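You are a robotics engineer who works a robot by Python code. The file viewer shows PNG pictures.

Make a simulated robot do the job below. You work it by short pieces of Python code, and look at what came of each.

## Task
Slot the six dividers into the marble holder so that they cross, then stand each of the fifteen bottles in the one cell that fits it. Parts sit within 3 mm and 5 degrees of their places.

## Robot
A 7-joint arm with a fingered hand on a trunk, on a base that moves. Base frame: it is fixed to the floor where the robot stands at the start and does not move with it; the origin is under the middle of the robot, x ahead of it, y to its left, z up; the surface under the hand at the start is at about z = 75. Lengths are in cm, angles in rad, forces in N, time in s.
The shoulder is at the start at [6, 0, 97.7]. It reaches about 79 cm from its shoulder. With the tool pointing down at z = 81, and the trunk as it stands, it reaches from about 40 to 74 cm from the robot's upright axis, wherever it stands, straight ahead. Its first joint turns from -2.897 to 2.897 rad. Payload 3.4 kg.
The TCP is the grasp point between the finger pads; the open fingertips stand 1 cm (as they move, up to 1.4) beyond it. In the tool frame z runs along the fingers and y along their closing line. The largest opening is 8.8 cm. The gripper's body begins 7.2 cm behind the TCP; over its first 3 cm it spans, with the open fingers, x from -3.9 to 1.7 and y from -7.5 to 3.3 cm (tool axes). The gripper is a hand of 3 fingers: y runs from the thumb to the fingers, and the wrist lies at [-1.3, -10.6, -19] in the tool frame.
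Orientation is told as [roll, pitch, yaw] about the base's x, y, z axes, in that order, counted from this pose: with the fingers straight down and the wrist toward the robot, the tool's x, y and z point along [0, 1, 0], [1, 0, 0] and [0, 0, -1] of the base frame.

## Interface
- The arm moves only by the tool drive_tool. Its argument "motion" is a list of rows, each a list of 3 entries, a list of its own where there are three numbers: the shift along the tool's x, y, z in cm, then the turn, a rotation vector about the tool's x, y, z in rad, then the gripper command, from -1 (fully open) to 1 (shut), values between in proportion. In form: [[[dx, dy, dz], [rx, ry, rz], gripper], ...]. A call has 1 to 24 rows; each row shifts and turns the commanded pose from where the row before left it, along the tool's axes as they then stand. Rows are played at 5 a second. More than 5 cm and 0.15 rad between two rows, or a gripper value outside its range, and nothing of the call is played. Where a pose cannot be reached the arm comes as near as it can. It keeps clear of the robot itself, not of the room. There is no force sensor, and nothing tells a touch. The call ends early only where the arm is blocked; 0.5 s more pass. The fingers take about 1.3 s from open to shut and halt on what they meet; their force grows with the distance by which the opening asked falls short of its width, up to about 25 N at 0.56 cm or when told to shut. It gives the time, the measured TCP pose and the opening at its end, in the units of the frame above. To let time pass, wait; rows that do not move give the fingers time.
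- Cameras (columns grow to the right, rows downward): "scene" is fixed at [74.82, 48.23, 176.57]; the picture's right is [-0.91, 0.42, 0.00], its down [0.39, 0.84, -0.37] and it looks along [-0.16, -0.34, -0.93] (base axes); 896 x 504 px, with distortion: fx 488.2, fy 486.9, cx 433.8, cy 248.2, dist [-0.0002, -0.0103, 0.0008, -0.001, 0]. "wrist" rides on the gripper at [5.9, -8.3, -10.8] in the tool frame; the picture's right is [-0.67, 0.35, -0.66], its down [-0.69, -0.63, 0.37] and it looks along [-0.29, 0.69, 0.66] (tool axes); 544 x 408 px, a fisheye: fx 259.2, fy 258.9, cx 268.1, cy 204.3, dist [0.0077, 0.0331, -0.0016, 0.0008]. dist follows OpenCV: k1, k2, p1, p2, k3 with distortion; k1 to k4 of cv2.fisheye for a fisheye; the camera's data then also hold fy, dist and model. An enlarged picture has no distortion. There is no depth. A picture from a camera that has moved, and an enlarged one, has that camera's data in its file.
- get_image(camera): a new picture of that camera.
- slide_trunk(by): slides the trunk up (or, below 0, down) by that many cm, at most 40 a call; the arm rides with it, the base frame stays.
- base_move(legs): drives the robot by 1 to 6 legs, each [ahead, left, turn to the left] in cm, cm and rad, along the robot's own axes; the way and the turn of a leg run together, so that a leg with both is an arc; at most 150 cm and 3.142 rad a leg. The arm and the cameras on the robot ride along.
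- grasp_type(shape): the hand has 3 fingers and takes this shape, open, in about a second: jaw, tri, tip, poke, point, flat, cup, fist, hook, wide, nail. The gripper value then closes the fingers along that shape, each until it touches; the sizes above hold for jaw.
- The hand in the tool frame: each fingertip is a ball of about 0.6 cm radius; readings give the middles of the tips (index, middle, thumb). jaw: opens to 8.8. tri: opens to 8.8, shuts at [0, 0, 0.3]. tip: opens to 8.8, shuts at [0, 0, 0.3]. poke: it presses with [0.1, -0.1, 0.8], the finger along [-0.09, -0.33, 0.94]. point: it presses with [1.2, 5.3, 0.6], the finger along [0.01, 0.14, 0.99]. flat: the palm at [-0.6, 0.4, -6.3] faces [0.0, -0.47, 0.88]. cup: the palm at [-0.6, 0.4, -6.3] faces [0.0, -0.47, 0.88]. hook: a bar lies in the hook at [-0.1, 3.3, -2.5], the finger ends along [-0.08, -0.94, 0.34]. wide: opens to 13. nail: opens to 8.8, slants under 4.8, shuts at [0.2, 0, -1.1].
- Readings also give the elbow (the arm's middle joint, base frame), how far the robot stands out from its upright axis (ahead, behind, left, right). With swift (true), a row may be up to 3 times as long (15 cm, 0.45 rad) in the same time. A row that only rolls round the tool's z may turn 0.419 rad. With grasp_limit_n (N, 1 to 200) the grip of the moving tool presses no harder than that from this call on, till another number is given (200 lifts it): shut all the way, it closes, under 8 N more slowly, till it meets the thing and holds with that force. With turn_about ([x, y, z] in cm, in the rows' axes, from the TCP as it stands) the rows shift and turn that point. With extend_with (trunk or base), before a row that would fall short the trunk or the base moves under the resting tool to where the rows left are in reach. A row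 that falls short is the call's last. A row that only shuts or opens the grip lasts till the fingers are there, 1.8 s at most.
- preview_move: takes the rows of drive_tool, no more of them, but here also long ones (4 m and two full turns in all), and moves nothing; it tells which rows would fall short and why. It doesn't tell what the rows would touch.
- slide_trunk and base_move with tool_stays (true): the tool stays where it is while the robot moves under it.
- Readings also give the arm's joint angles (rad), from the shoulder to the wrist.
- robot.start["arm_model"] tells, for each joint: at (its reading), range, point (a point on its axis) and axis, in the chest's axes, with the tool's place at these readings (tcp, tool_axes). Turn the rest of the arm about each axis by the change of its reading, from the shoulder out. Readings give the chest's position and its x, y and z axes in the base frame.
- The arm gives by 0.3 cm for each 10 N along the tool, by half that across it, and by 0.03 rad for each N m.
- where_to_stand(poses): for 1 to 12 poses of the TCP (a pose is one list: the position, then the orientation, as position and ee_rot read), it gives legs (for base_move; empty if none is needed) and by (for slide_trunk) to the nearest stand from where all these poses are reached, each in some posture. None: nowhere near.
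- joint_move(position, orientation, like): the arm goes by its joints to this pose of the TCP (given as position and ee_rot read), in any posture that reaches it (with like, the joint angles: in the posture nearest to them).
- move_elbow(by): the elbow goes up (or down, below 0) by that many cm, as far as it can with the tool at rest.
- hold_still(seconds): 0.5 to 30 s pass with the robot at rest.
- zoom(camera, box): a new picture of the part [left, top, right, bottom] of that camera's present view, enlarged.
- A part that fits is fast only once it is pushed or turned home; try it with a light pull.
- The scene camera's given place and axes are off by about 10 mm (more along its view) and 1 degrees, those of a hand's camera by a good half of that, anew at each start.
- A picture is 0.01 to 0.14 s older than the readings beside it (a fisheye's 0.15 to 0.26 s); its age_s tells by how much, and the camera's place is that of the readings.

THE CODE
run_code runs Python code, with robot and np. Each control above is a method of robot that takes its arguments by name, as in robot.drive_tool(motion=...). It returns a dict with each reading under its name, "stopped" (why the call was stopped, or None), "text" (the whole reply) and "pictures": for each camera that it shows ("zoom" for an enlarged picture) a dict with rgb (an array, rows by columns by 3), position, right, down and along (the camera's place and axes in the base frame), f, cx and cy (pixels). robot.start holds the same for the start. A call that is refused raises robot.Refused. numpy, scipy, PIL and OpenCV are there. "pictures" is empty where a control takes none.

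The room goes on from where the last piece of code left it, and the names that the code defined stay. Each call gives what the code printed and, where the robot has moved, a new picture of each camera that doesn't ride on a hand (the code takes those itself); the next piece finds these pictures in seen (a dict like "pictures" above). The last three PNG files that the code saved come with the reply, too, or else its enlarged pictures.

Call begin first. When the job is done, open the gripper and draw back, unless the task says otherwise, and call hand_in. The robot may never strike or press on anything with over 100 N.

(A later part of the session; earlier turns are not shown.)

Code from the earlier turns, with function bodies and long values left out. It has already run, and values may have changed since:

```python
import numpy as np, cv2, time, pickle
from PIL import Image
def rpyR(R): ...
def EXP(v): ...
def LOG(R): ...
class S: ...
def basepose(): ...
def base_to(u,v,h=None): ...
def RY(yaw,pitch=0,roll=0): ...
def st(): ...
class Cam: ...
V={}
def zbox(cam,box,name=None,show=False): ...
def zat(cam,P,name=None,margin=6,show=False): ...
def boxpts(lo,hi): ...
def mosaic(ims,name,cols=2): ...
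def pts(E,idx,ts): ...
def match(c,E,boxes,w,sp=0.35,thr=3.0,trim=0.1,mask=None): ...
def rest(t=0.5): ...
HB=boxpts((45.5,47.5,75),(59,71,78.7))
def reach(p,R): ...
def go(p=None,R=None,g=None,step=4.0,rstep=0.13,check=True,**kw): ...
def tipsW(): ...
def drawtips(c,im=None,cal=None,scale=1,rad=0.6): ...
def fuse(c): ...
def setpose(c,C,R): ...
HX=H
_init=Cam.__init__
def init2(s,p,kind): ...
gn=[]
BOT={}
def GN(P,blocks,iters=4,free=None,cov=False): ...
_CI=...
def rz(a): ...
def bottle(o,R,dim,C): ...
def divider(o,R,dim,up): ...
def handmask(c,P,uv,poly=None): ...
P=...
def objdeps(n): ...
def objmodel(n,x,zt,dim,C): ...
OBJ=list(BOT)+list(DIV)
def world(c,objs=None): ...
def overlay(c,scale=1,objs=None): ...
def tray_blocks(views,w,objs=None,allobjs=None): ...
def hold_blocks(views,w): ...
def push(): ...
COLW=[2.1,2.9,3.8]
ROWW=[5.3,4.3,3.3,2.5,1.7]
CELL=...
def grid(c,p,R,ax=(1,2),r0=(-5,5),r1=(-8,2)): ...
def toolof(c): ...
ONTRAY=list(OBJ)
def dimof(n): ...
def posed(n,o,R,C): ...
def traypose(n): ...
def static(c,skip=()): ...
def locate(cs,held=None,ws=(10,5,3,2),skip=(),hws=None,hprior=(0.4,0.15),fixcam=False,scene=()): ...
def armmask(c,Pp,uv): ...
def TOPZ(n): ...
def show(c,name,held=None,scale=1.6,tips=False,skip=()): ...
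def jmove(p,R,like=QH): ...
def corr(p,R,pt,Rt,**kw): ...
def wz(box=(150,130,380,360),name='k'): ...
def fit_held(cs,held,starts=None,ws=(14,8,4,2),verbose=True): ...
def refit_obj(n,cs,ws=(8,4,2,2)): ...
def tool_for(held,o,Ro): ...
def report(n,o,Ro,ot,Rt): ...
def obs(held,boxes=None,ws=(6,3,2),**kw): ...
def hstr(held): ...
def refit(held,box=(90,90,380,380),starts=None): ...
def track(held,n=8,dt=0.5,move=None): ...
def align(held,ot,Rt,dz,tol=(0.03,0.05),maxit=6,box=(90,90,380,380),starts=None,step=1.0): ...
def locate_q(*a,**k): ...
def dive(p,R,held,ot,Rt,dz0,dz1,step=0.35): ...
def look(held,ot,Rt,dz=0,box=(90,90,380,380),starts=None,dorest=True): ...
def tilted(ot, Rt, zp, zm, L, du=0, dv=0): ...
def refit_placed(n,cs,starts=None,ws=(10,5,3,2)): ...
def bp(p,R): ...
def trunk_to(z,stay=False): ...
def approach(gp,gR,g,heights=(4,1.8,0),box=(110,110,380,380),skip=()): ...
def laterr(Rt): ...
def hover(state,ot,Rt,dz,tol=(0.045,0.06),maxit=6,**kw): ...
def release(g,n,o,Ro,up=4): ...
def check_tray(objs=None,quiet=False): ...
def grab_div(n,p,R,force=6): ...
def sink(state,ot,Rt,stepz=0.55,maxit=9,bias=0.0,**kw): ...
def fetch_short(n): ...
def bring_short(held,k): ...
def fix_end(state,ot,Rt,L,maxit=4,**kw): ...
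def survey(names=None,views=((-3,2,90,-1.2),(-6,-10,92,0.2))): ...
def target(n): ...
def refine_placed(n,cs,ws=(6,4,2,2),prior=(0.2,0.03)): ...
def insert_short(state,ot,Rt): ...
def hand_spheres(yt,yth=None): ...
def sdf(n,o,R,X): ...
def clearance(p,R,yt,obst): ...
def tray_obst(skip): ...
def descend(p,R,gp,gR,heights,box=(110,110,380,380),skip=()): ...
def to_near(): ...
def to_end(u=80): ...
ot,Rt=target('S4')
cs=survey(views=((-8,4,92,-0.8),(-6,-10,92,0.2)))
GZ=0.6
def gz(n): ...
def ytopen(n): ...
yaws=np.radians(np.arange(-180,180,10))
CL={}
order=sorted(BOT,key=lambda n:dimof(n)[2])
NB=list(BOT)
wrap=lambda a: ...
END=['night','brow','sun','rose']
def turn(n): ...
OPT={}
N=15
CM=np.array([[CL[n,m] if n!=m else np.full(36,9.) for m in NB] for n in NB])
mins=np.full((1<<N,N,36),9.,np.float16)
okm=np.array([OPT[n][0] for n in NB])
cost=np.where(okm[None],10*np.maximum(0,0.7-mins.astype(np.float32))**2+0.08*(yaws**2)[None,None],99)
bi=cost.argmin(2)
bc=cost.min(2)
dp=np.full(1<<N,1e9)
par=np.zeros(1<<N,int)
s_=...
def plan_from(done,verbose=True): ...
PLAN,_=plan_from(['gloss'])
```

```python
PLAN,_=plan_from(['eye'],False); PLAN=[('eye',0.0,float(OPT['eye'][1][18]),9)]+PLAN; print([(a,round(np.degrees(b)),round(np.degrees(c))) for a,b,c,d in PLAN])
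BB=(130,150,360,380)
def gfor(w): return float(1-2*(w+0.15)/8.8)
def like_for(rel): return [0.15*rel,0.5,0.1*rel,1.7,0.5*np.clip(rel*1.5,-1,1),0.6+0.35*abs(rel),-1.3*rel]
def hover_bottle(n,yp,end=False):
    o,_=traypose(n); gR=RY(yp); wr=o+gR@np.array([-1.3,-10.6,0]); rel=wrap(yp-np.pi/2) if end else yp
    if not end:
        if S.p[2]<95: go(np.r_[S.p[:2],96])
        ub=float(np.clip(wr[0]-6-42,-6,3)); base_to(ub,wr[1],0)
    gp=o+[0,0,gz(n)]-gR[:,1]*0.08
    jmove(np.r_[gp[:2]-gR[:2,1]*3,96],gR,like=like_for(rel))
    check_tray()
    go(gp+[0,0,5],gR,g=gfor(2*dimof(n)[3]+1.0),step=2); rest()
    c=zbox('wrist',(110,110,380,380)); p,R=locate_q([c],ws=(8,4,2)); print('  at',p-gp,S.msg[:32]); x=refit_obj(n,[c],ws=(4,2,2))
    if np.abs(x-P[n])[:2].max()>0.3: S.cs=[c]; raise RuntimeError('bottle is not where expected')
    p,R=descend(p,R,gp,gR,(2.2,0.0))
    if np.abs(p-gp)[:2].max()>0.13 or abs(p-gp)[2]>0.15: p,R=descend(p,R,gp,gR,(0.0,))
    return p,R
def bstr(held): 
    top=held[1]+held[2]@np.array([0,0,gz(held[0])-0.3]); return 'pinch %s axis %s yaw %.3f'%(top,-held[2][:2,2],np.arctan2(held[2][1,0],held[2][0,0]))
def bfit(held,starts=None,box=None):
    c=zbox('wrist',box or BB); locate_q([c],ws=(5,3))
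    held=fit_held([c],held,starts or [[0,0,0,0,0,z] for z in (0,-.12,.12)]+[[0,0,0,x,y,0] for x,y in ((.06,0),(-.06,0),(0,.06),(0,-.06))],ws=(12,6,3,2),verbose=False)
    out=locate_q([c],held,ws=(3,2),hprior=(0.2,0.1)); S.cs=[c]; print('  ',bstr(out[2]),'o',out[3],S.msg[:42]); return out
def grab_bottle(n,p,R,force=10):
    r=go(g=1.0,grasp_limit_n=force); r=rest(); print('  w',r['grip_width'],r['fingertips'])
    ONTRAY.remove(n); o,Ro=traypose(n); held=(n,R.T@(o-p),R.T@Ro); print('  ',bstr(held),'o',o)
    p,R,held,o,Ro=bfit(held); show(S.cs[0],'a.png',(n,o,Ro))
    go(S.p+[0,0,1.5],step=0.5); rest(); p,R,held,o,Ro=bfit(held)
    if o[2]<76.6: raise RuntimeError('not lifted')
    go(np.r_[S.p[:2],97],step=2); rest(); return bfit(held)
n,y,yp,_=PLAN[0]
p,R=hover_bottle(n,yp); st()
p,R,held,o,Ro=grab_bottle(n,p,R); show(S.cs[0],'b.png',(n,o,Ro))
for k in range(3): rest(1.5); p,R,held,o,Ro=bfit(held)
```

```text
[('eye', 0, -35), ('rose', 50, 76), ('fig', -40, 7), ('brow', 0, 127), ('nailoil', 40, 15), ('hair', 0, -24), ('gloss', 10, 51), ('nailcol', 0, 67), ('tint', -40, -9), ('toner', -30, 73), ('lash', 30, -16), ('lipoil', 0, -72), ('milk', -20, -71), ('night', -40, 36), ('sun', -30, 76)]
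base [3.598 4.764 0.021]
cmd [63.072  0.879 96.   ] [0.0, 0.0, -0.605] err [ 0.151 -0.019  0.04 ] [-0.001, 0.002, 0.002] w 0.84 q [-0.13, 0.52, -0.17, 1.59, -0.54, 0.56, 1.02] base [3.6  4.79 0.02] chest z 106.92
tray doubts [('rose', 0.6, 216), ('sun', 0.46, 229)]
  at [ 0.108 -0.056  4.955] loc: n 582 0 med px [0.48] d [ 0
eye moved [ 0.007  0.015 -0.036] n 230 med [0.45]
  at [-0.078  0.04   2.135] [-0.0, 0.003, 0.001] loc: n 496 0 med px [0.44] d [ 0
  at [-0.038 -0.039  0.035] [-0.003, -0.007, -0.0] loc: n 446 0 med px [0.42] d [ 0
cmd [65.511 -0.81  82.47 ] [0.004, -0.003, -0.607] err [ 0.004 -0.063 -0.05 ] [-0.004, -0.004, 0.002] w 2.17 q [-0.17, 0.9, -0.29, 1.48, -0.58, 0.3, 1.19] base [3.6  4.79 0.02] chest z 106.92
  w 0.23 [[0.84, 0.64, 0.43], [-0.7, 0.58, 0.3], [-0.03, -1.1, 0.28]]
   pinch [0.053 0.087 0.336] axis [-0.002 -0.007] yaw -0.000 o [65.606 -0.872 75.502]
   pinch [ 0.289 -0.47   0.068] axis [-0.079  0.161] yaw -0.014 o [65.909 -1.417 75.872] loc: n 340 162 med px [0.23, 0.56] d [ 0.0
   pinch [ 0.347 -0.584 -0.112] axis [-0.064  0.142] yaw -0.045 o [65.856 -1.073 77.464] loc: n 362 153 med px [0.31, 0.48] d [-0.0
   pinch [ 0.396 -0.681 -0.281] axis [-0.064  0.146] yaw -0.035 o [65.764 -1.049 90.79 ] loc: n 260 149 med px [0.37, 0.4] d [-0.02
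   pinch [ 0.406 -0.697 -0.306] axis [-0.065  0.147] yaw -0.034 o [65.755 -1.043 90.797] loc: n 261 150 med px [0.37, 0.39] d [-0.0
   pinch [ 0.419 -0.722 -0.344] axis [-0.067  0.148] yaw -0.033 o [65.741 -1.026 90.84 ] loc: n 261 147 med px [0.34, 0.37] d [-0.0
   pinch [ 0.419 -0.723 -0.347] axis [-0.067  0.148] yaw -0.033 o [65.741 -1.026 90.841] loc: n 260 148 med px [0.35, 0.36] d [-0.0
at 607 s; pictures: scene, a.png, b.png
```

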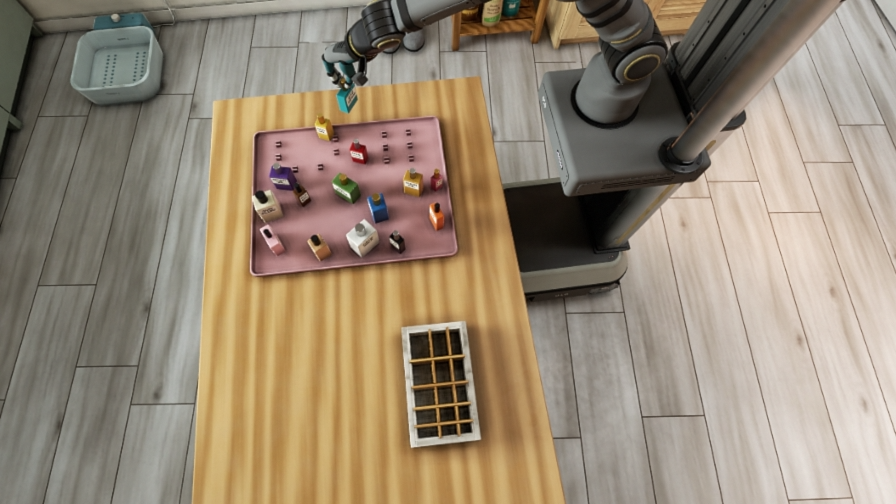

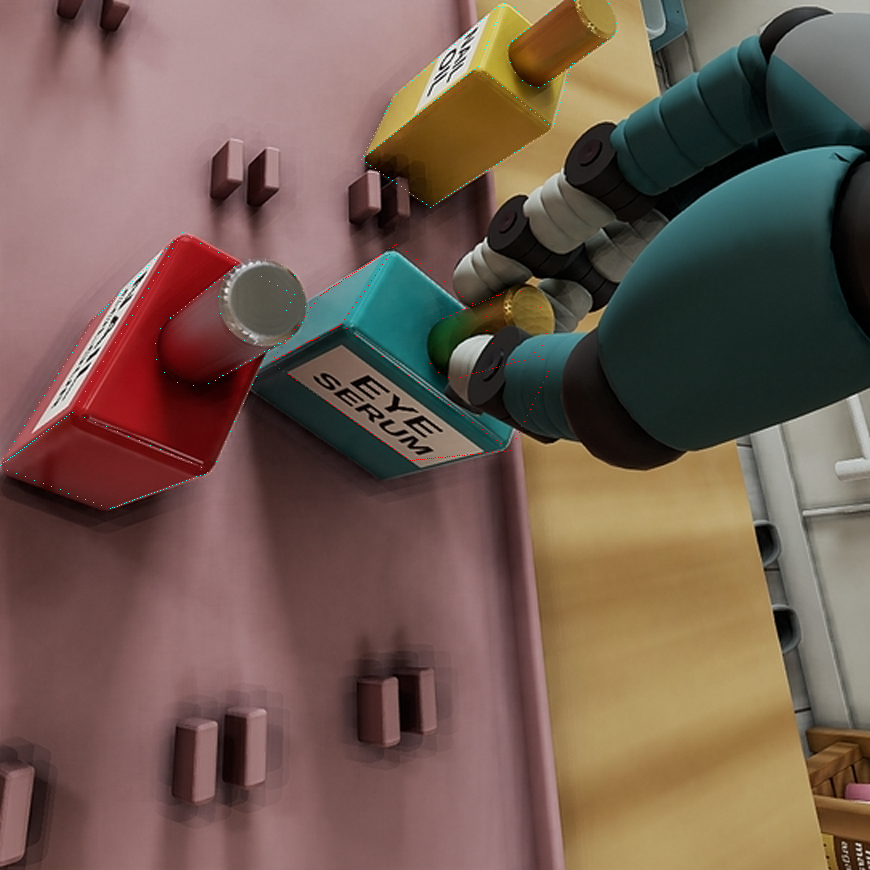

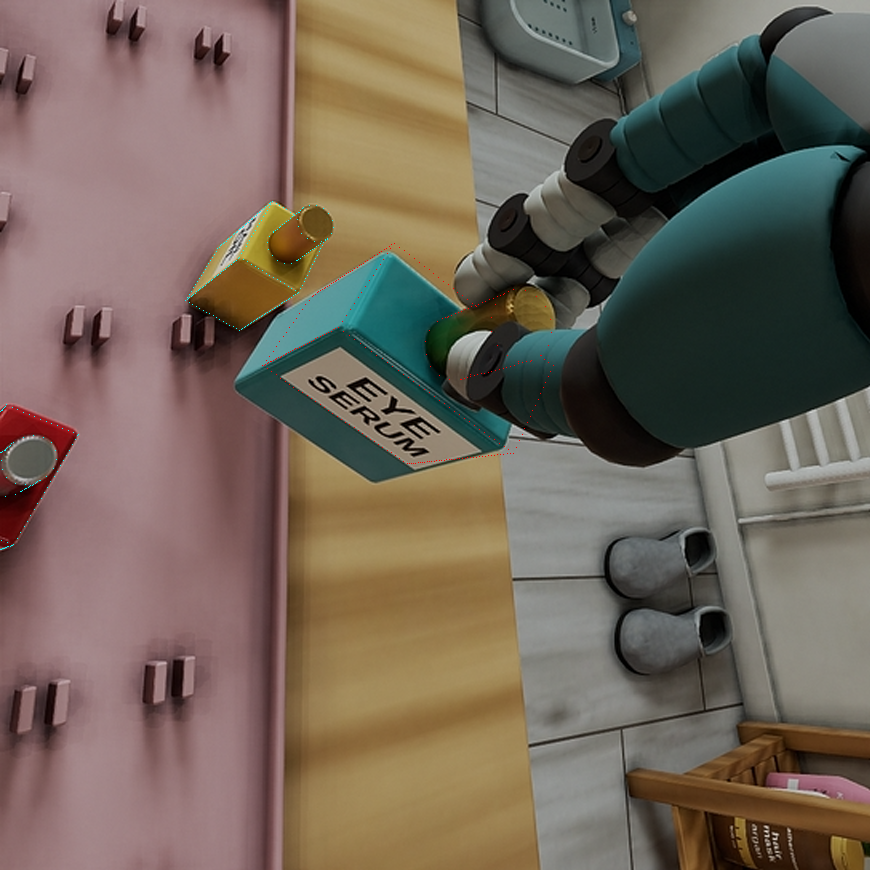

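```python
def rectify(c,n,x,s=1,ppc=50):
    a,b,h=dimof(n)[:3]; o=np.array([x[0],x[1],P['zt'][0]]); R=rz(x[2]); C=c.pose()[0]
    s=1 if ((C-o)@R[:,1])>0 else -1
    xs=np.linspace(-3,3,6*ppc)*-s; zs=np.linspace(7,0,7*ppc); X,Zz=np.meshgrid(xs,zs)
    Q=o+np.c_[X.ravel(),np.full(X.size,s*b/2),Zz.ravel()]@R.T; uv=c.proj(Q).astype(np.float32).reshape(*X.shape,2)
    im=cv2.remap(c.rgb,uv[...,0],uv[...,1],cv2.INTER_CUBIC)
    cv2.rectangle(im,(int((3-a/2)*ppc),int((7-h)*ppc)),(int((3+a/2)*ppc),7*ppc-1),(255,0,0),1); return im
X0={n:P[n].copy() for n in OBJ}; X0['fig']=np.array([59.943,13.56,-0.746])
mosaic([rectify(V[v],n,X0[n]) for v,n in [('g1a','hair'),('g1a','fig'),('g7d','rose'),('g7d','sun'),('g7d','brow'),('g1c','nailcol'),('g5a','eye'),('g7b','milk')]],'a.png',4)
```

```text
at 607 s; pictures: a.png
```

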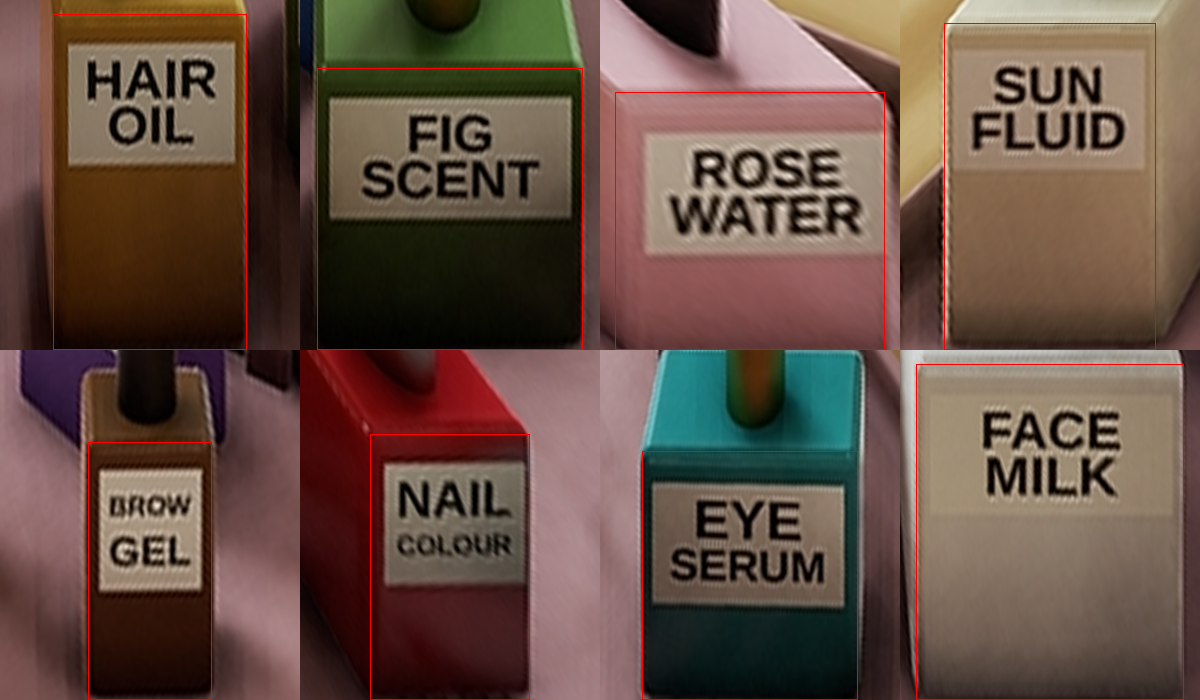

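```python
lib8=r'''
BG=np.array([0.15,0.25,0.55,2.4])  # edge radius, label side margin, label top offset, label height
_ED=[]
for ax in range(3):
    i,j=[k for k in range(3) if k!=ax]
    for si in (-1,1):
        for sj in (-1,1):
            a=np.zeros(3);a[i]=si;a[j]=sj; b=a.copy(); a[ax]=-1;b[ax]=1; n1=np.zeros(3);n1[i]=si;n2=np.zeros(3);n2[j]=sj; d=np.zeros(3);d[ax]=1
            _ED.append((a,b,n1,n2,d))
_EA,_EB,_N1,_N2,_DD=[np.array([e[k] for e in _ED]) for k in range(5)]
S.cull=True
def bottle(o,R,dim,C,bg=None):
    a,b,h,r,hc=dim; rho,mx,lt,lh=BG if bg is None else bg
    cl=(C-o)@R; hin=np.array([a/2-rho,b/2-rho,h/2-rho]); ce=np.array([0,0,h/2]); A=_EA*hin+ce; Bq=_EB*hin+ce
    w=cl-(A+Bq)/2; m=np.cross(_DD,w); m/=np.linalg.norm(m,axis=1)[:,None]; m*=np.sign((m*(_N1+_N2)).sum(1))[:,None]
    E=np.stack([A+rho*m,Bq+rho*m],1)
    lab=np.array([[[(-a/2+mx,s*b/2,z),(a/2-mx,s*b/2,z)] for z in (h-lt,h-lt-lh)]+[[(k*(a/2-mx),s*b/2,h-lt),(k*(a/2-mx),s*b/2,h-lt-lh)] for k in (-1,1)] for s in (-1,1)])
    if S.cull:
        wn=w/np.linalg.norm(w,axis=1)[:,None]; f1=(wn*_N1).sum(1)-rho/np.linalg.norm(w,axis=1); f2=(wn*_N2).sum(1)-rho/np.linalg.norm(w,axis=1)
        E[(f1>0)==(f2>0)]=[ce-0.01,ce+0.01]
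        for k,s in enumerate((-1,1)):
            wl=cl-np.array([0,s*b/2,h-1.7])
            if s*wl[1]/np.linalg.norm(wl)<0.15: lab[k]=[ce-0.01,ce+0.01]
    an=np.arctan2(cl[1],cl[0]); dd=np.arccos(min(0.99,r/np.hypot(cl[0],cl[1])))
    E=[E,lab.reshape(8,2,3),_CI*(r-0.02)+[0,0,h+hc-0.03],np.array([[(r*np.cos(an+s*dd),r*np.sin(an+s*dd),h+0.1),(r*np.cos(an+s*dd),r*np.sin(an+s*dd),h+hc-0.1)] for s in (1,-1)])]
    sh=0.3*rho
    B=[(o+R[:,2]*h/2,R,(a/2-sh,b/2-sh,h/2-sh)),(o+R[:,2]*(h+hc/2-0.03),R@rz(an),(r*0.6,r*0.78,hc/2-0.03)),(o+R[:,2]*(h+hc/2-0.03),R@rz(an),(r*0.15,r*0.97,hc/2-0.03))]
    return np.concatenate(E)@R.T+o,B
if '_GN0' not in globals(): _GN0=GN
def GN(*a,**k):
    S.cull=False
    try: return _GN0(*a,**k)
    finally: S.cull=True
'''
exec(lib8)
Psave={k:v.copy() for k,v in P.items()}; P['fig']=X0['fig'].copy()
for n,(i,j) in CELL.items(): P[n+'_d'][:2]=sorted([ROWW[i],COLW[j]])[::-1]
P['bg']=BG.copy()
def bblocks(views,w):
    blocks=[]
    for vn in views:
        c=V[vn]; Wm=world(c); boxes=[b for e,bs in Wm.values() for b in bs]; C=c.pose()[0]
        for n in BOT:
            M=match(c,Wm[n][0],boxes,w,sp=0.25,thr=4,trim=0.1,mask=handmask)
            if len(M[0])<6: continue
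            def fn(x,dim,bg,M=M,c=c,C=C,sg=max(0.7,w/4)):
                E,_=bottle(np.array([x[0],x[1],P['zt'][0]]),rz(x[2]),dim,C,bg); return ((c.proj(pts(E,M[0],M[1]))-M[2])*M[3]).sum(1)/sg
            blocks.append((fn,[n,n+'_d','bg'],M[4]*0.3))
    return blocks
for w in (5,4,3,2,2):
    cost=GN(P,bblocks(['t1','t2','t3','t4']+gn,w),2,free=['bg']+list(BOT)+[n+'_d' for n in BOT]); BG[:]=P['bg']; print(w,round(cost),BG)
for n in BOT: print('%-8s'%n,P[n],P[n+'_d'],P[n]-X0[n])
Image.fromarray(overlay(V['g7d'],2)).save('b.png')
P['fig']=Psave['fig']+(P['fig']-X0['fig'])
```

```text
5 1228 [0.231 0.258 0.538 2.414]
4 1211 [0.263 0.266 0.529 2.422]
3 1419 [0.271 0.27  0.526 2.424]
2 1380 [0.276 0.274 0.525 2.424]
2 1367 [0.277 0.275 0.524 2.424]
fig      [59.943 13.554 -0.743] [5.418 3.052 5.675 0.816 2.492] [-0.    -0.006  0.003]
hair     [53.033 14.439 -0.412] [3.943 2.655 6.769 0.711 2.509] [0.005 0.    0.01 ]
gloss    [47.643 14.012  0.675] [2.241 1.836 4.908 0.616 2.57 ] [ 0.003  0.003 -0.036]
toner    [61.533 19.841 -1.352] [3.901 3.467 6.385 0.921 2.48 ] [-0.012 -0.001 -0.01 ]
lipoil   [48.683 23.412 -1.261] [3.898 1.855 6.554 0.607 2.548] [-0.001  0.016 -0.007]
milk     [65.389 26.947  0.676] [5.467 3.959 6.757 1.062 2.511] [-0.004 -0.002 -0.005]
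lash     [57.97  28.663 -0.825] [2.987 1.821 6.051 0.612 2.51 ] [ 0.003  0.006 -0.027]
tint     [75.003 27.9   -1.063] [3.408 3.053 5.871 0.804 2.524] [-0.006  0.002 -0.03 ]
rose     [85.297 24.877 -1.112] [5.413 2.256 5.165 0.599 2.526] [ 0.001 -0.002  0.001]
sun      [86.297 16.663  0.281] [4.456 3.935 6.563 1.043 2.53 ] [-0.007  0.    -0.001]
brow     [78.778 14.423  0.67 ] [2.598 2.226 5.16  0.597 2.538] [-0.003  0.003  0.017]
night    [82.91   9.522 -0.232] [4.394 3.038 6.054 0.822 2.536] [-0.007  0.003  0.005]
nailoil  [73.044 -3.415 -0.405] [3.118 2.586 5.607 0.705 2.568] [-0.008  0.016  0.035]
eye      [65.609 -0.872  0.951] [4.381 2.265 4.974 0.621 2.508] [ 0.003 -0.    -0.015]
nailcol  [65.11   4.422 -0.402] [3.394 2.218 5.331 0.621 2.539] [0.001 0.003 0.008]
at 607 s; pictures: b.png
```

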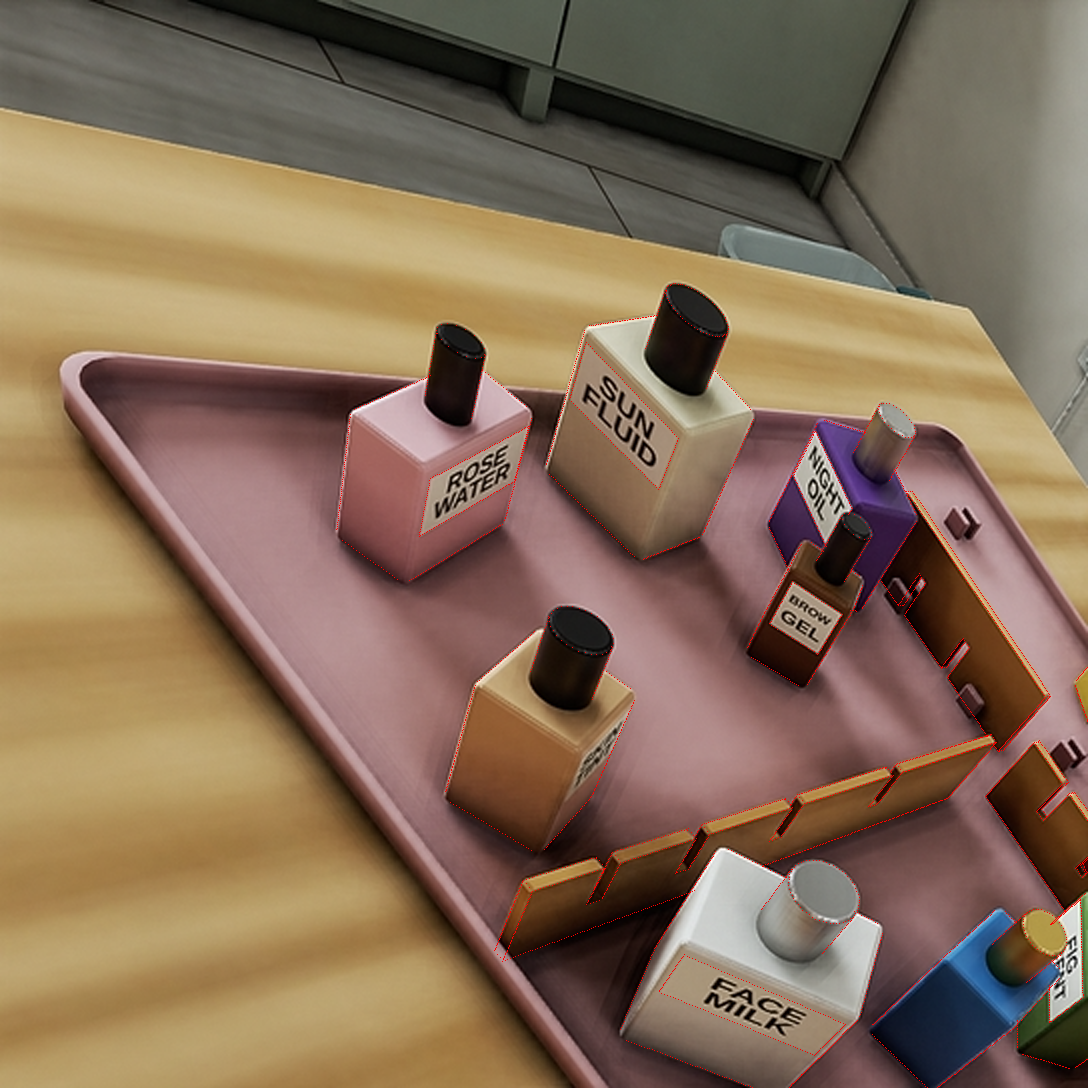

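```python
ROWW=[5.42,4.42,3.42,2.62,1.83]; COLW=[2.23,3.03,3.93]
for n,(i,j) in CELL.items(): P[n+'_d'][:2]=sorted([ROWW[i],COLW[j]])[::-1]
BIGPOLY=np.array([(292,240),(300,215),(296,185),(345,145),(402,152),(480,205),(600,150),(600,450),(448,450),(434,342),(382,266),(300,299),(280,285)],np.float32)
_handmask0=handmask if '_handmask0' not in globals() else _handmask0
def finger_spheres(tips):
    Sx=[]; i,m,t=[np.array(x) for x in tips]
    def chain(ps):
        for a,b in zip(ps[:-1],ps[1:]):
            for k in np.linspace(0,1,6): Sx.append(a*(1-k)+b*k)
    f=lambda p,d,r:np.r_[p+d,r]
    chain([f(i,[0,0,.15],.66),f(i,[0,.55,-1.3],.78),f(i,[.05,1.2,-3.45],.85),np.array([.9,2.4,-6.7,.9])])
    chain([f(m,[0,0,.15],.66),f(m,[-.05,1.2,-.8],.78),f(m,[-.2,2.2,-2.95],.85)])
    chain([f(t,[0,-.1,.15],.72),f(t,[0,-.85,-1.75],.95),f(t,[0,-1.6,-4.5],1.05)])
    return np.array(Sx)
def handmask(c,Pp,uv):
    if c.kind!='wrist': return np.ones(len(Pp),bool)
    if not hasattr(c,'tips'): return _handmask0(c,Pp,uv)
    ok=_handmask0(c,Pp,uv,BIGPOLY); p,R=toolof(c); C=c.pose()[0]; Sx=finger_spheres(c.tips); X=p+Sx[:,:3]@R.T-C
    D=Pp-C; D/=np.linalg.norm(D,axis=1)[:,None]+1e-9; t=D@X.T; d2=(X*X).sum(1)[None]-t*t
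    return ok&(d2>(Sx[:,3]+0.03)**2).all(1)
def init3(s,p,kind): _init(s,p,kind); fuse(s); s.tips=S.last['fingertips']
Cam.__init__=init3
def bfit(held,starts=None,box=None,c=None,wide=True,quiet=False):
    n=held[0]
    if c is None: c=zbox('wrist',box or BB); locate_q([c],ws=(6,3,2))
    p,R=toolof(c); C=c.pose()[0]; top=np.array([0,0,gz(n)-0.3]); oc=p+R@held[1]
    B0=[b for b in static(c)[1] if np.linalg.norm(b[0]-oc)<16 and b[0][2]+b[2][2]>oc[2]-0.5]
    pin0=held[1]+held[2]@top
    def hp_(h): Rh=EXP(h[3:])@held[2]; oh=pin0+h[:3]-Rh@top; return p+R@oh,R@Rh,oh,Rh
    if starts is None: starts=[[0,0,0,0,0,0]]+([[0,0,0,x,y,z] for x,y,z in ((.07,0,0),(-.07,0,0),(0,.07,0),(0,-.07,0),(0,0,.15),(0,0,-.15))] if wide else [])
    best=None; scs=[]
    for s0 in starts:
        Q={'h':np.array(s0,float)}
        for w in (16,10,6,3,2):
            o,Ro,_,_=hp_(Q['h']); e,b=posed(n,o,Ro,C); M=match(c,e,b+B0,w,sp=0.12,thr=4,trim=0.1,mask=handmask)
            def fn(h,M=M,sg=max(0.7,w/3)):
                o,Ro,_,_=hp_(h); return ((c.proj(pts(posed(n,o,Ro,C)[0],M[0],M[1]))-M[2])*M[3]).sum(1)/sg
            GN(Q,[(lambda h:np.r_[(pin0+h[:3]-S.pin)/[.15,.15,.12],h[3:]/0.3],['h'],None),(fn,['h'],M[4]*0.1)],3)
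        S.cull=False; r=fn(Q['h']); S.cull=True; sc=(M[4]*np.exp(-0.5*(r/1.3)**2)).sum(); scs.append(int(sc))
        if best is None or sc>best[0]: best=(sc,Q['h'].copy(),len(r),np.median(abs(r))*0.7)
    o,Ro,oh,Rh=hp_(best[1]); held=(n,oh,Rh); S.cs=[c]; S.q=best
    if not quiet: print('  ',bstr(held),'o',o,'sc',scs,'n',best[2],'med %.2f'%best[3])
    return p,R,held,o,Ro
n='eye'; S.pin=np.array([0.05,-0.1,0.34]); Rh=RY(0).T@rz(0)@RY(0)
held0=(n,None,None); Rh0=np.diag([1.,-1,-1]); held=(n,S.pin-Rh0@np.array([0,0,gz(n)-0.3]),Rh0)
p,R,held,o,Ro=bfit(held); c=S.cs[0]; im=show(c,None,(n,o,Ro))
uu,vv=np.meshgrid(np.arange(0,544,8),np.arange(0,544,8)); C,Rc=c.pose(); D=np.c_[(uu.ravel()-c.cx)/c.f,(vv.ravel()-c.cy)/c.f,np.ones(uu.size)]@Rc.T
mk=~handmask(c,C+20*D,None); im[(vv.ravel()[mk]*1.6).astype(int),(uu.ravel()[mk]*1.6).astype(int)]=(255,255,0); Image.fromarray(im).save('a.png')
cs=zat('scene',boxpts(o-4,o+[4,4,8])); show(cs,'b.png',(n,o,Ro),scale=1.2);
```

```text
pinch [ 0.061 -0.076  0.295] axis [ 0.029 -0.044] yaw -0.073 o [65.407 -0.455 90.054] sc [217, 217, 103, 217, 217, 217, 217] n 236 med 0.19
at 607 s; pictures: a.png, b.png
```

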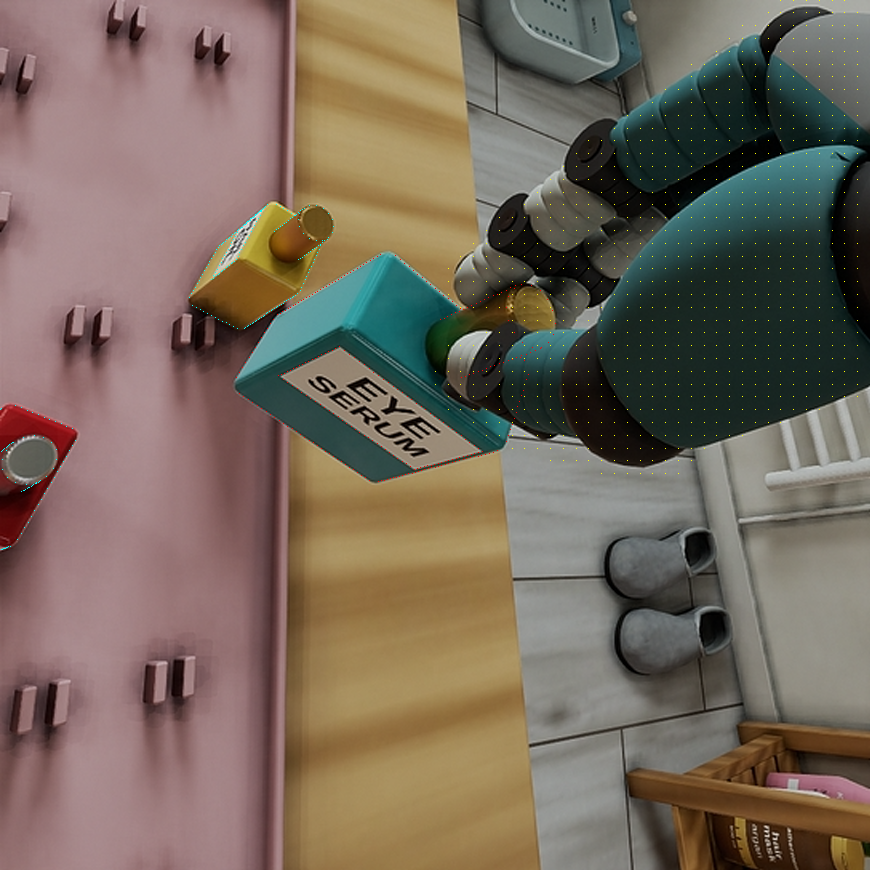

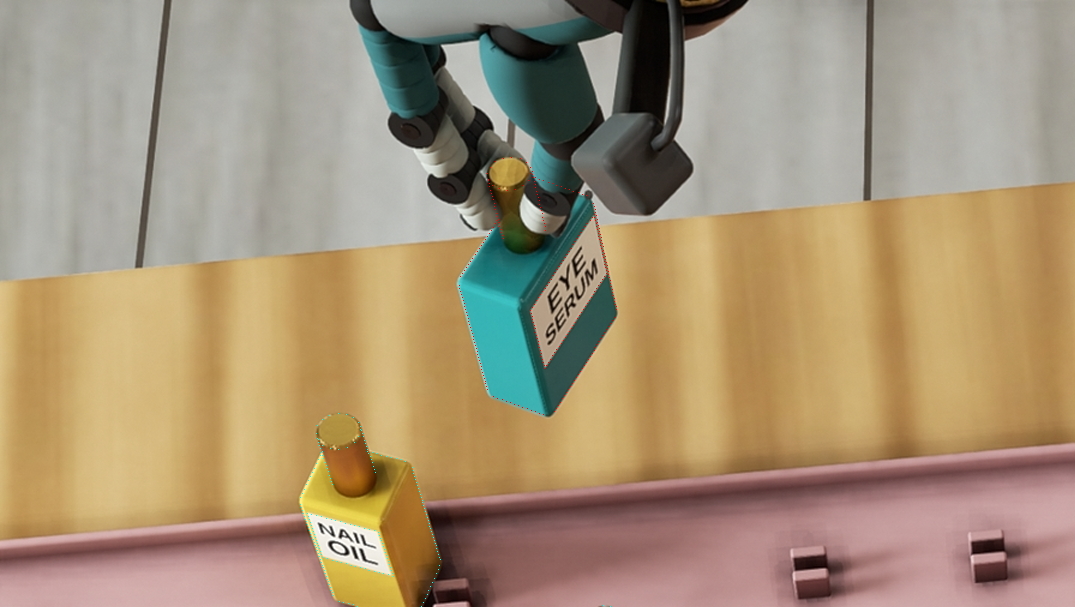

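```python
def btarget(held,y):
    ot,Rt=target(held[0])
    c=[(abs(wrap(rpyR(tool_for(held,ot,Rt@rz(k*np.pi))[1])[2]-y)),k) for k in (0,1)]
    return ot,Rt@rz(min(c)[1]*np.pi)
def blook(held,ot,Rt,wide=False,box=None):
    rest(); out=bfit(held,wide=wide,quiet=True,box=box)
    if S.q[0]<0.62*S.qref and not wide: out=bfit(held,wide=True,quiet=True,c=S.cs[0])
    p,R,held,o,Ro=out; a,b,h=dimof(held[0])[:3]; Rh=rz(HX[2])
    loc=np.array([[sx*a/2,sy*b/2,0] for sx in (1,-1) for sy in (1,-1)]+[[0,0,0],[0,0,h],[0,0,gz(held[0])-0.3]])
    S.e=((o+loc@Ro.T)-(ot+loc@Rt.T))@Rh
    print('   bot',S.e[4],'corner max',np.abs(S.e[:4,:2]).max(0),'top',S.e[5,:2],'yaw %.3f'%LOG(Ro@Rt.T)[2],'|',bstr(held),'sc %d/%d %.2f'%(S.q[0],S.q[2],S.q[3]),S.msg[5:27])
    return out
def bhover(state,ot,Rt,dz,tol=0.06,maxit=6,step=0.8):
    for it in range(maxit):
        p,R,held,o,Ro=state; corr(p,R,*tool_for(held,ot+[0,0,dz],Rt),step=step)
        state=blook(held,ot,Rt)
        if np.abs(S.e[:4,:2]).max()<tol and np.abs(S.e[5,:2]-S.e[4,:2]).max()<0.08 and abs(S.e[4,2]-dz)<0.2: return True,state
    return False,state
def bring_bottle(held,y):
    ot,Rt=btarget(held,y); pt,Rtool=tool_for(held,ot+[0,0,10],Rt); wr=pt+Rtool@np.array([-1.3,-10.6,0])
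    bu,bv,bh=basepose()
    go((bu+47,bv,98),RY(np.clip(rpyR(S.R)[2],-0.6,0.6)),step=2.5,rstep=0.1)
    base_to(float(np.clip(wr[0]-6-42,-6,3)),wr[1],0)
    go(np.r_[pt[:2],max(pt[2],97.5)],Rtool,step=2.5,rstep=0.1); st()
    S.qref=0; state=blook(held,ot,Rt,wide=True); S.qref=S.q[0]
    ok,state=bhover(state,ot,Rt,9.6,tol=0.2,maxit=3,step=1.5)
    return state,ot,Rt
state,ot,Rt=bring_bottle(held,0.0)
ok,state=bhover(state,ot,Rt,4.75); print(ok); p,R,held,o,Ro=state; show(S.cs[0],'a.png',(n,o,Ro))
cs=zat('scene',HB); show(cs,'b.png',(n,o,Ro),scale=1.5);
```

```text
base [-5.302 57.92  -0.018]
cmd [48.246 57.441 97.5  ] [-0.029, -0.044, -0.083] err [0.02 0.14 0.34] [-0.001, 0.001, -0.001] w 0.32 q [-0.03, 0.23, -0.01, 1.97, -0.27, 0.27, 0.3] base [-5.3  57.9  -0.02] chest z 106.89
   bot [-0.378 -0.04  14.457] corner max [0.688 0.211] top [-0.021  0.035] yaw -0.135 | pinch [0.034 0.041 0.372] axis [ 0.007 -0.113] yaw 0.062 sc 225/241 0.20 n 2337 0 med px [0.31]
   bot [-0.032 -0.348  9.513] corner max [0.137 0.404] top [-0.011 -0.263] yaw 0.047 | pinch [-0.031  0.035  0.306] axis [-0.007 -0.121] yaw 0.015 sc 212/239 0.30 n 1926 0 med px [0.26]
   bot [0.125 0.171 9.572] corner max [0.385 0.313] top [-0.003  0.044] yaw 0.114 | pinch [-0.054 -0.017  0.298] axis [ 0.016 -0.092] yaw -0.100 sc 206/237 0.29 n 1849 0 med px [0.27]
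   bot [ 0.023 -0.042  9.537] corner max [0.049 0.055] top [-0.03  -0.026] yaw 0.012 | pinch [-0.051 -0.036  0.291] axis [ 0.016 -0.085] yaw -0.107 sc 207/237 0.26 n 1891 0 med px [0.24]
   bot [0.031 0.14  4.808] corner max [0.041 0.145] top [0.08 0.11] yaw -0.005 | pinch [-0.038 -0.042  0.236] axis [ 0.018 -0.092] yaw -0.105 sc 217/237 0.35 n 1477 0 med px [0.25]
   bot [-0.057 -0.107  4.747] corner max [0.063 0.111] top [-0.047 -0.075] yaw 0.003 | pinch [-0.033 -0.038  0.244] axis [ 0.016 -0.092] yaw -0.104 sc 215/237 0.34 n 1487 0 med px [0.26]
   bot [0.125 0.06  4.778] corner max [0.21  0.105] top [-0.02   0.036] yaw -0.038 | pinch [-0.017 -0.056  0.261] axis [ 0.022 -0.062] yaw -0.072 sc 216/236 0.35 n 1489 0 med px [0.26]
   bot [0.036 0.074 4.744] corner max [0.046 0.078] top [0.014 0.069] yaw -0.004 | pinch [-0.01  -0.056  0.26 ] axis [ 0.025 -0.06 ] yaw -0.071 sc 214/235 0.36 n 1485 0 med px [0.26]
   bot [ 0.052 -0.01   4.71 ] corner max [0.06  0.014] top [ 0.029 -0.006] yaw 0.004 | pinch [-0.005 -0.058  0.256] axis [ 0.024 -0.06 ] yaw -0.070 sc 215/235 0.36 n 1464 0 med px [0.25]
   bot [-0.298  0.025  4.879] corner max [0.341 0.047] top [-0.078  0.023] yaw 0.019 | pinch [-0.023 -0.041  0.239] axis [ 0.022 -0.1  ] yaw -0.085 sc 207/237 0.38 n 1483 0 med px [0.24]
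False
at 626 s; pictures: scene, a.png, b.png
```

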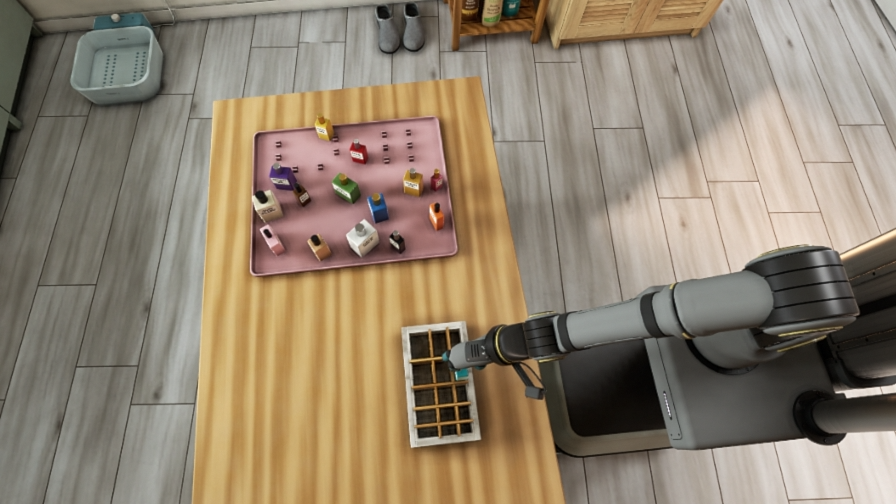

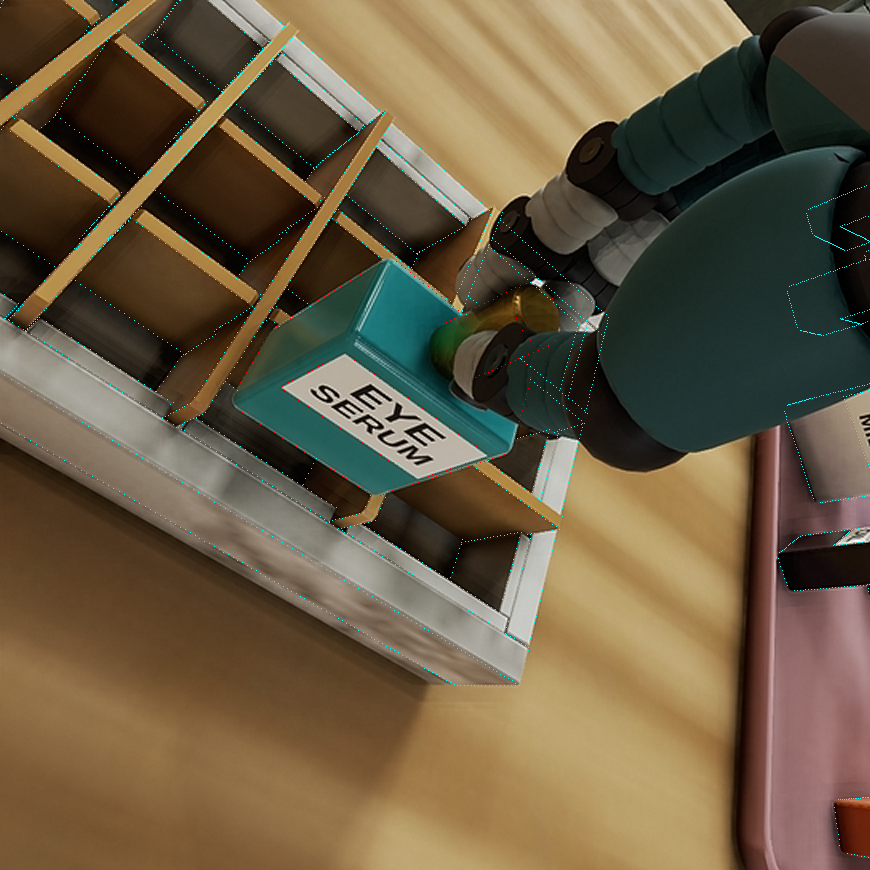

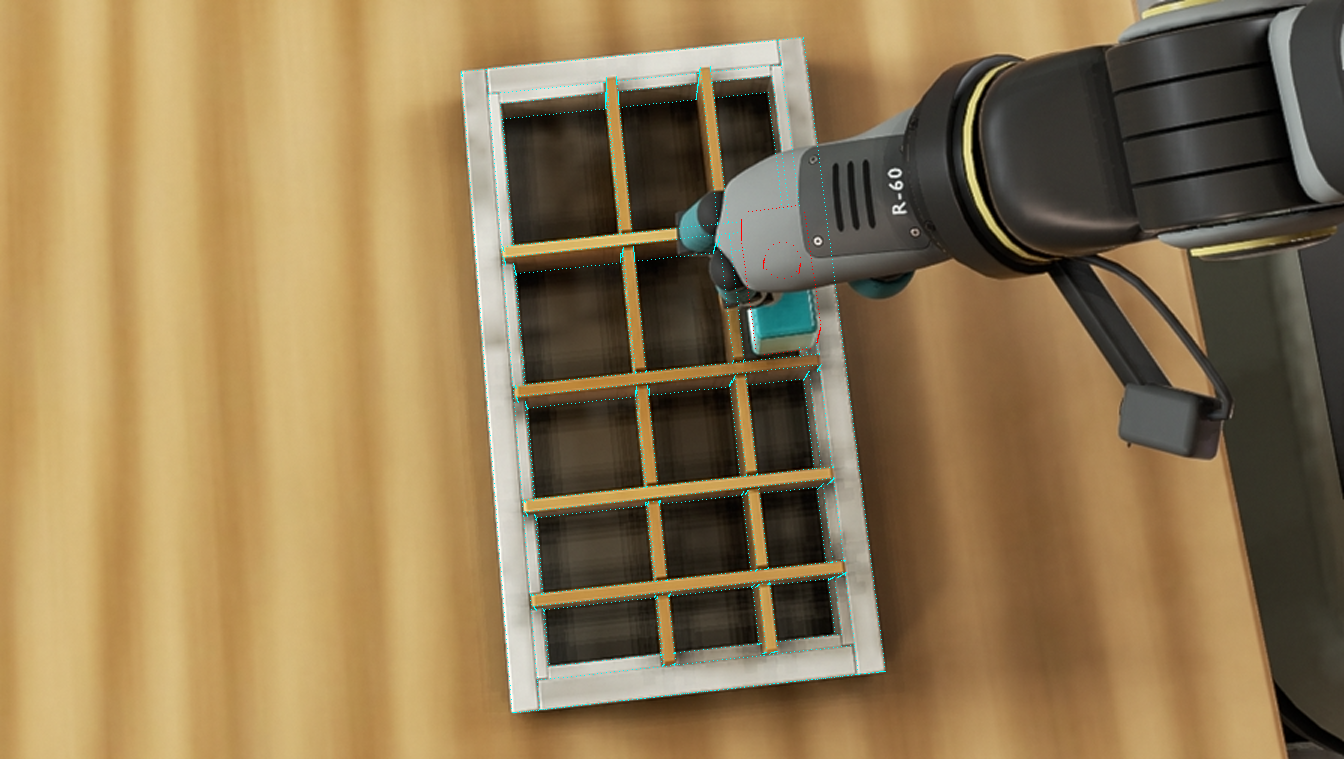

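```python
go(grasp_limit_n=5)
for k in range(8): rest(0.7); state=blook(state[2],ot,Rt)
print(S.last['fingertips'],S.last['grip_width'])
```

```text
bot [-0.171 -0.082  4.829] corner max [0.242 0.118] top [-0.073  0.029] yaw 0.031 | pinch [ 0.017 -0.076  0.274] axis [ 0.001 -0.074] yaw -0.099 sc 212/234 0.34 n 1462 0 med px [0.24]
   bot [-0.171 -0.083  4.829] corner max [0.241 0.119] top [-0.073  0.028] yaw 0.031 | pinch [ 0.017 -0.076  0.275] axis [ 0.001 -0.074] yaw -0.099 sc 212/234 0.34 n 1462 0 med px [0.24]
   bot [-0.173 -0.08   4.831] corner max [0.244 0.117] top [-0.074  0.028] yaw 0.032 | pinch [ 0.017 -0.077  0.272] axis [ 0.001 -0.074] yaw -0.099 sc 212/232 0.35 n 1465 0 med px [0.24]
   bot [-0.171 -0.083  4.83 ] corner max [0.242 0.12 ] top [-0.073  0.027] yaw 0.032 | pinch [ 0.017 -0.076  0.274] axis [ 0.001 -0.074] yaw -0.099 sc 213/234 0.35 n 1455 0 med px [0.23]
   bot [-0.105 -0.083  4.826] corner max [0.118 0.09 ] top [-0.058  0.039] yaw 0.006 | pinch [ 0.029 -0.077  0.277] axis [-0.    -0.064] yaw -0.073 sc 208/235 0.36 n 1464 0 med px [0.24]
   bot [-0.105 -0.087  4.826] corner max [0.118 0.094] top [-0.058  0.036] yaw 0.006 | pinch [ 0.03  -0.077  0.277] axis [-0.001 -0.064] yaw -0.073 sc 208/235 0.36 n 1466 0 med px [0.25]
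   bot [-0.105 -0.086  4.826] corner max [0.118 0.093] top [-0.058  0.036] yaw 0.006 | pinch [ 0.03  -0.077  0.277] axis [-0.001 -0.064] yaw -0.073 sc 208/235 0.37 n 1468 0 med px [0.24]
   bot [-0.105 -0.085  4.827] corner max [0.117 0.092] top [-0.057  0.037] yaw 0.006 | pinch [ 0.029 -0.077  0.277] axis [-0.001 -0.064] yaw -0.073 sc 208/235 0.38 n 1461 0 med px [0.24]
[[0.83, 0.43, 0.44], [-0.79, 0.6, 0.28], [0.06, -1.13, 0.36]] 0.15
at 636 s; pictures: scene, 1097_zoom.png, 1100_zoom.png, 1103_zoom.png
```

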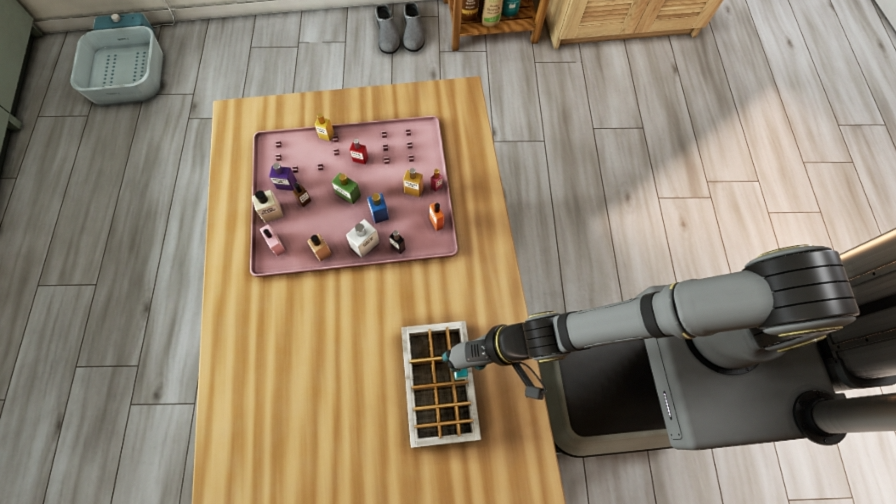

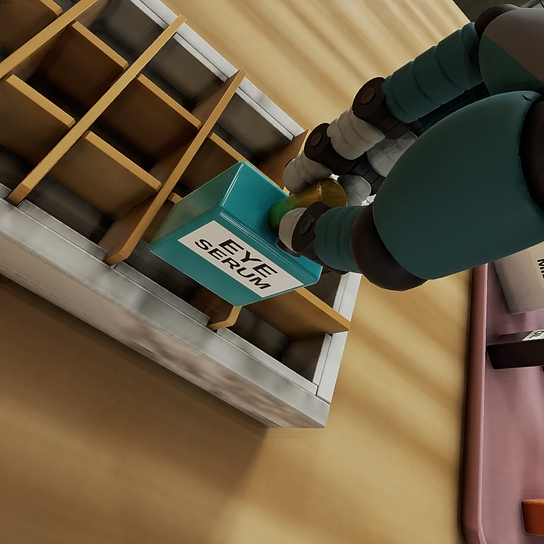

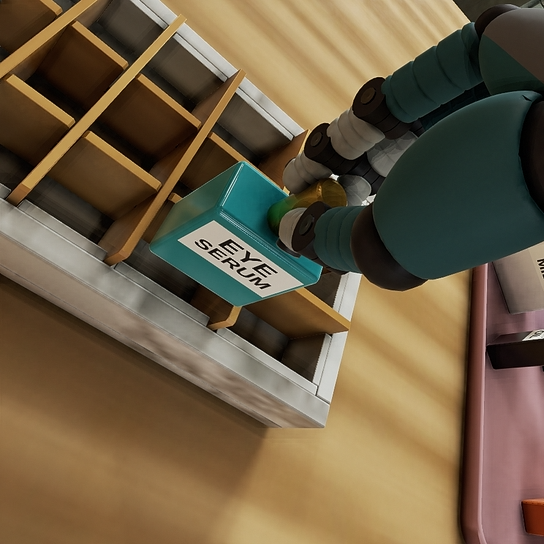

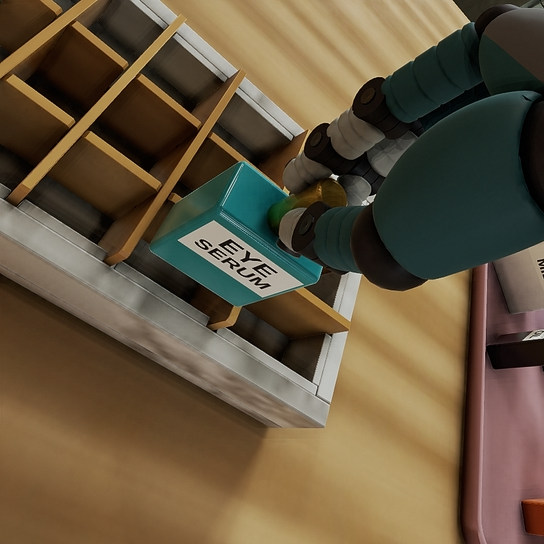

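```python
def bhover(state,ot,Rt,dz,tol=0.075,maxit=8,step=0.8):
    for it in range(maxit):
        p,R,held,o,Ro=state; pt,Rtl=tool_for(held,ot+[0,0,dz],Rt)
        if np.linalg.norm(pt-p)<0.25: pt=p+0.7*(pt-p); Rtl=EXP(0.8*LOG(Rtl@R.T))@R
        corr(p,R,pt,Rtl,step=step)
        state=blook(held,ot,Rt)
        if np.abs(S.e[:4,:2]).max()<tol and np.abs(S.e[5,:2]-S.e[4,:2]).max()<0.12 and abs(S.e[4,2]-dz)<0.2: return True,state
    return False,state
def bsink(state,ot,Rt):
    for it in range(12):
        e=S.e.copy(); z=e[4,2]; z0=state[0][2]
        if z<1.0:
            go(S.p+[0,0,0.08-z],step=0.3); return True,state
        dz=(z-3.95) if z>4.3 else (0.55 if z>2.4 else 0.9)
        lat=-0.6*(e[4,:2] if z>3.6 else e[6,:2]); lat=np.clip(lat,-0.15,0.15)
        go(S.p+rz(HX[2])@np.r_[lat,-dz],step=0.3)
        state=blook(state[2],ot,Rt)
        if z-S.e[4,2]<0.6*dz-0.03 or np.abs(S.e[5,:2]-S.e[4,:2]).max()>0.4: return False,state
    return False,state
ok,state=bhover(state,ot,Rt,4.65); print(ok)
if ok: ok,state=bsink(state,ot,Rt); print(ok)
p,R,held,o,Ro=state; st(); show(S.cs[0],'a.png',(n,o,Ro));
```

```text
bot [ 0.048 -0.069  4.763] corner max [0.06  0.075] top [ 0.043 -0.037] yaw -0.005 | pinch [ 0.028 -0.08   0.273] axis [-0.002 -0.063] yaw -0.073 sc 215/235 0.35 n 1449 0 med px [0.23]
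   bot [0.016 0.021 4.634] corner max [0.022 0.024] top [0.004 0.024] yaw 0.003 | pinch [ 0.027 -0.078  0.279] axis [-0.004 -0.063] yaw -0.072 sc 206/235 0.36 n 1449 0 med px [0.26]
True
   bot [-0.076  0.102  3.969] corner max [0.183 0.158] top [-0.076  0.006] yaw 0.048 | pinch [ 0.01  -0.07   0.275] axis [ 0.016 -0.069] yaw -0.116 sc 212/234 0.35 n 1392 0 med px [0.3] 
   bot [-0.215 -0.016  3.371] corner max [0.257 0.038] top [-0.111 -0.094] yaw 0.019 | pinch [ 0.012 -0.07   0.26 ] axis [ 0.011 -0.088] yaw -0.087 sc 210/229 0.30 n 1332 0 med px [0.28]
   bot [-0.169  0.049  2.85 ] corner max [0.208 0.069] top [-0.058 -0.018] yaw 0.017 | pinch [ 0.01  -0.061  0.271] axis [ 0.008 -0.09 ] yaw -0.086 sc 190/215 0.37 n 1291 0 med px [0.26]
   bot [-0.076 -0.004  2.315] corner max [0.115 0.024] top [ 0.008 -0.044] yaw 0.017 | pinch [ 0.017 -0.076  0.266] axis [ 0.003 -0.084] yaw -0.087 sc 166/180 0.29 n 1241 0 med px [0.29]
   bot [-0.114  0.002  1.432] corner max [0.146 0.019] top [-0.027 -0.032] yaw 0.014 | pinch [ 0.007 -0.065  0.287] axis [ 0.003 -0.083] yaw -0.084 sc 154/166 0.25 n 1168 0 med px [0.29]
   bot [ 0.43  -0.336  0.37 ] corner max [0.464 0.35 ] top [ 0.03  -0.045] yaw -0.012 | pinch [ 0.015 -0.149  0.414] axis [-0.056  0.019] yaw -0.060 sc 122/157 0.45 n 1021 0 med px [0.27]
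True
cmd [48.308 57.539 83.328] [0.003, -0.062, -0.083] err [-0.04   0.    -0.018] [-0.0, -0.004, 0.001] w 0.27 q [-0.12, 0.6, -0.13, 2.02, -0.07, -0.18, 0.18] base [-5.3  57.9  -0.02] chest z 106.89
at 648 s; pictures: scene, a.png
```

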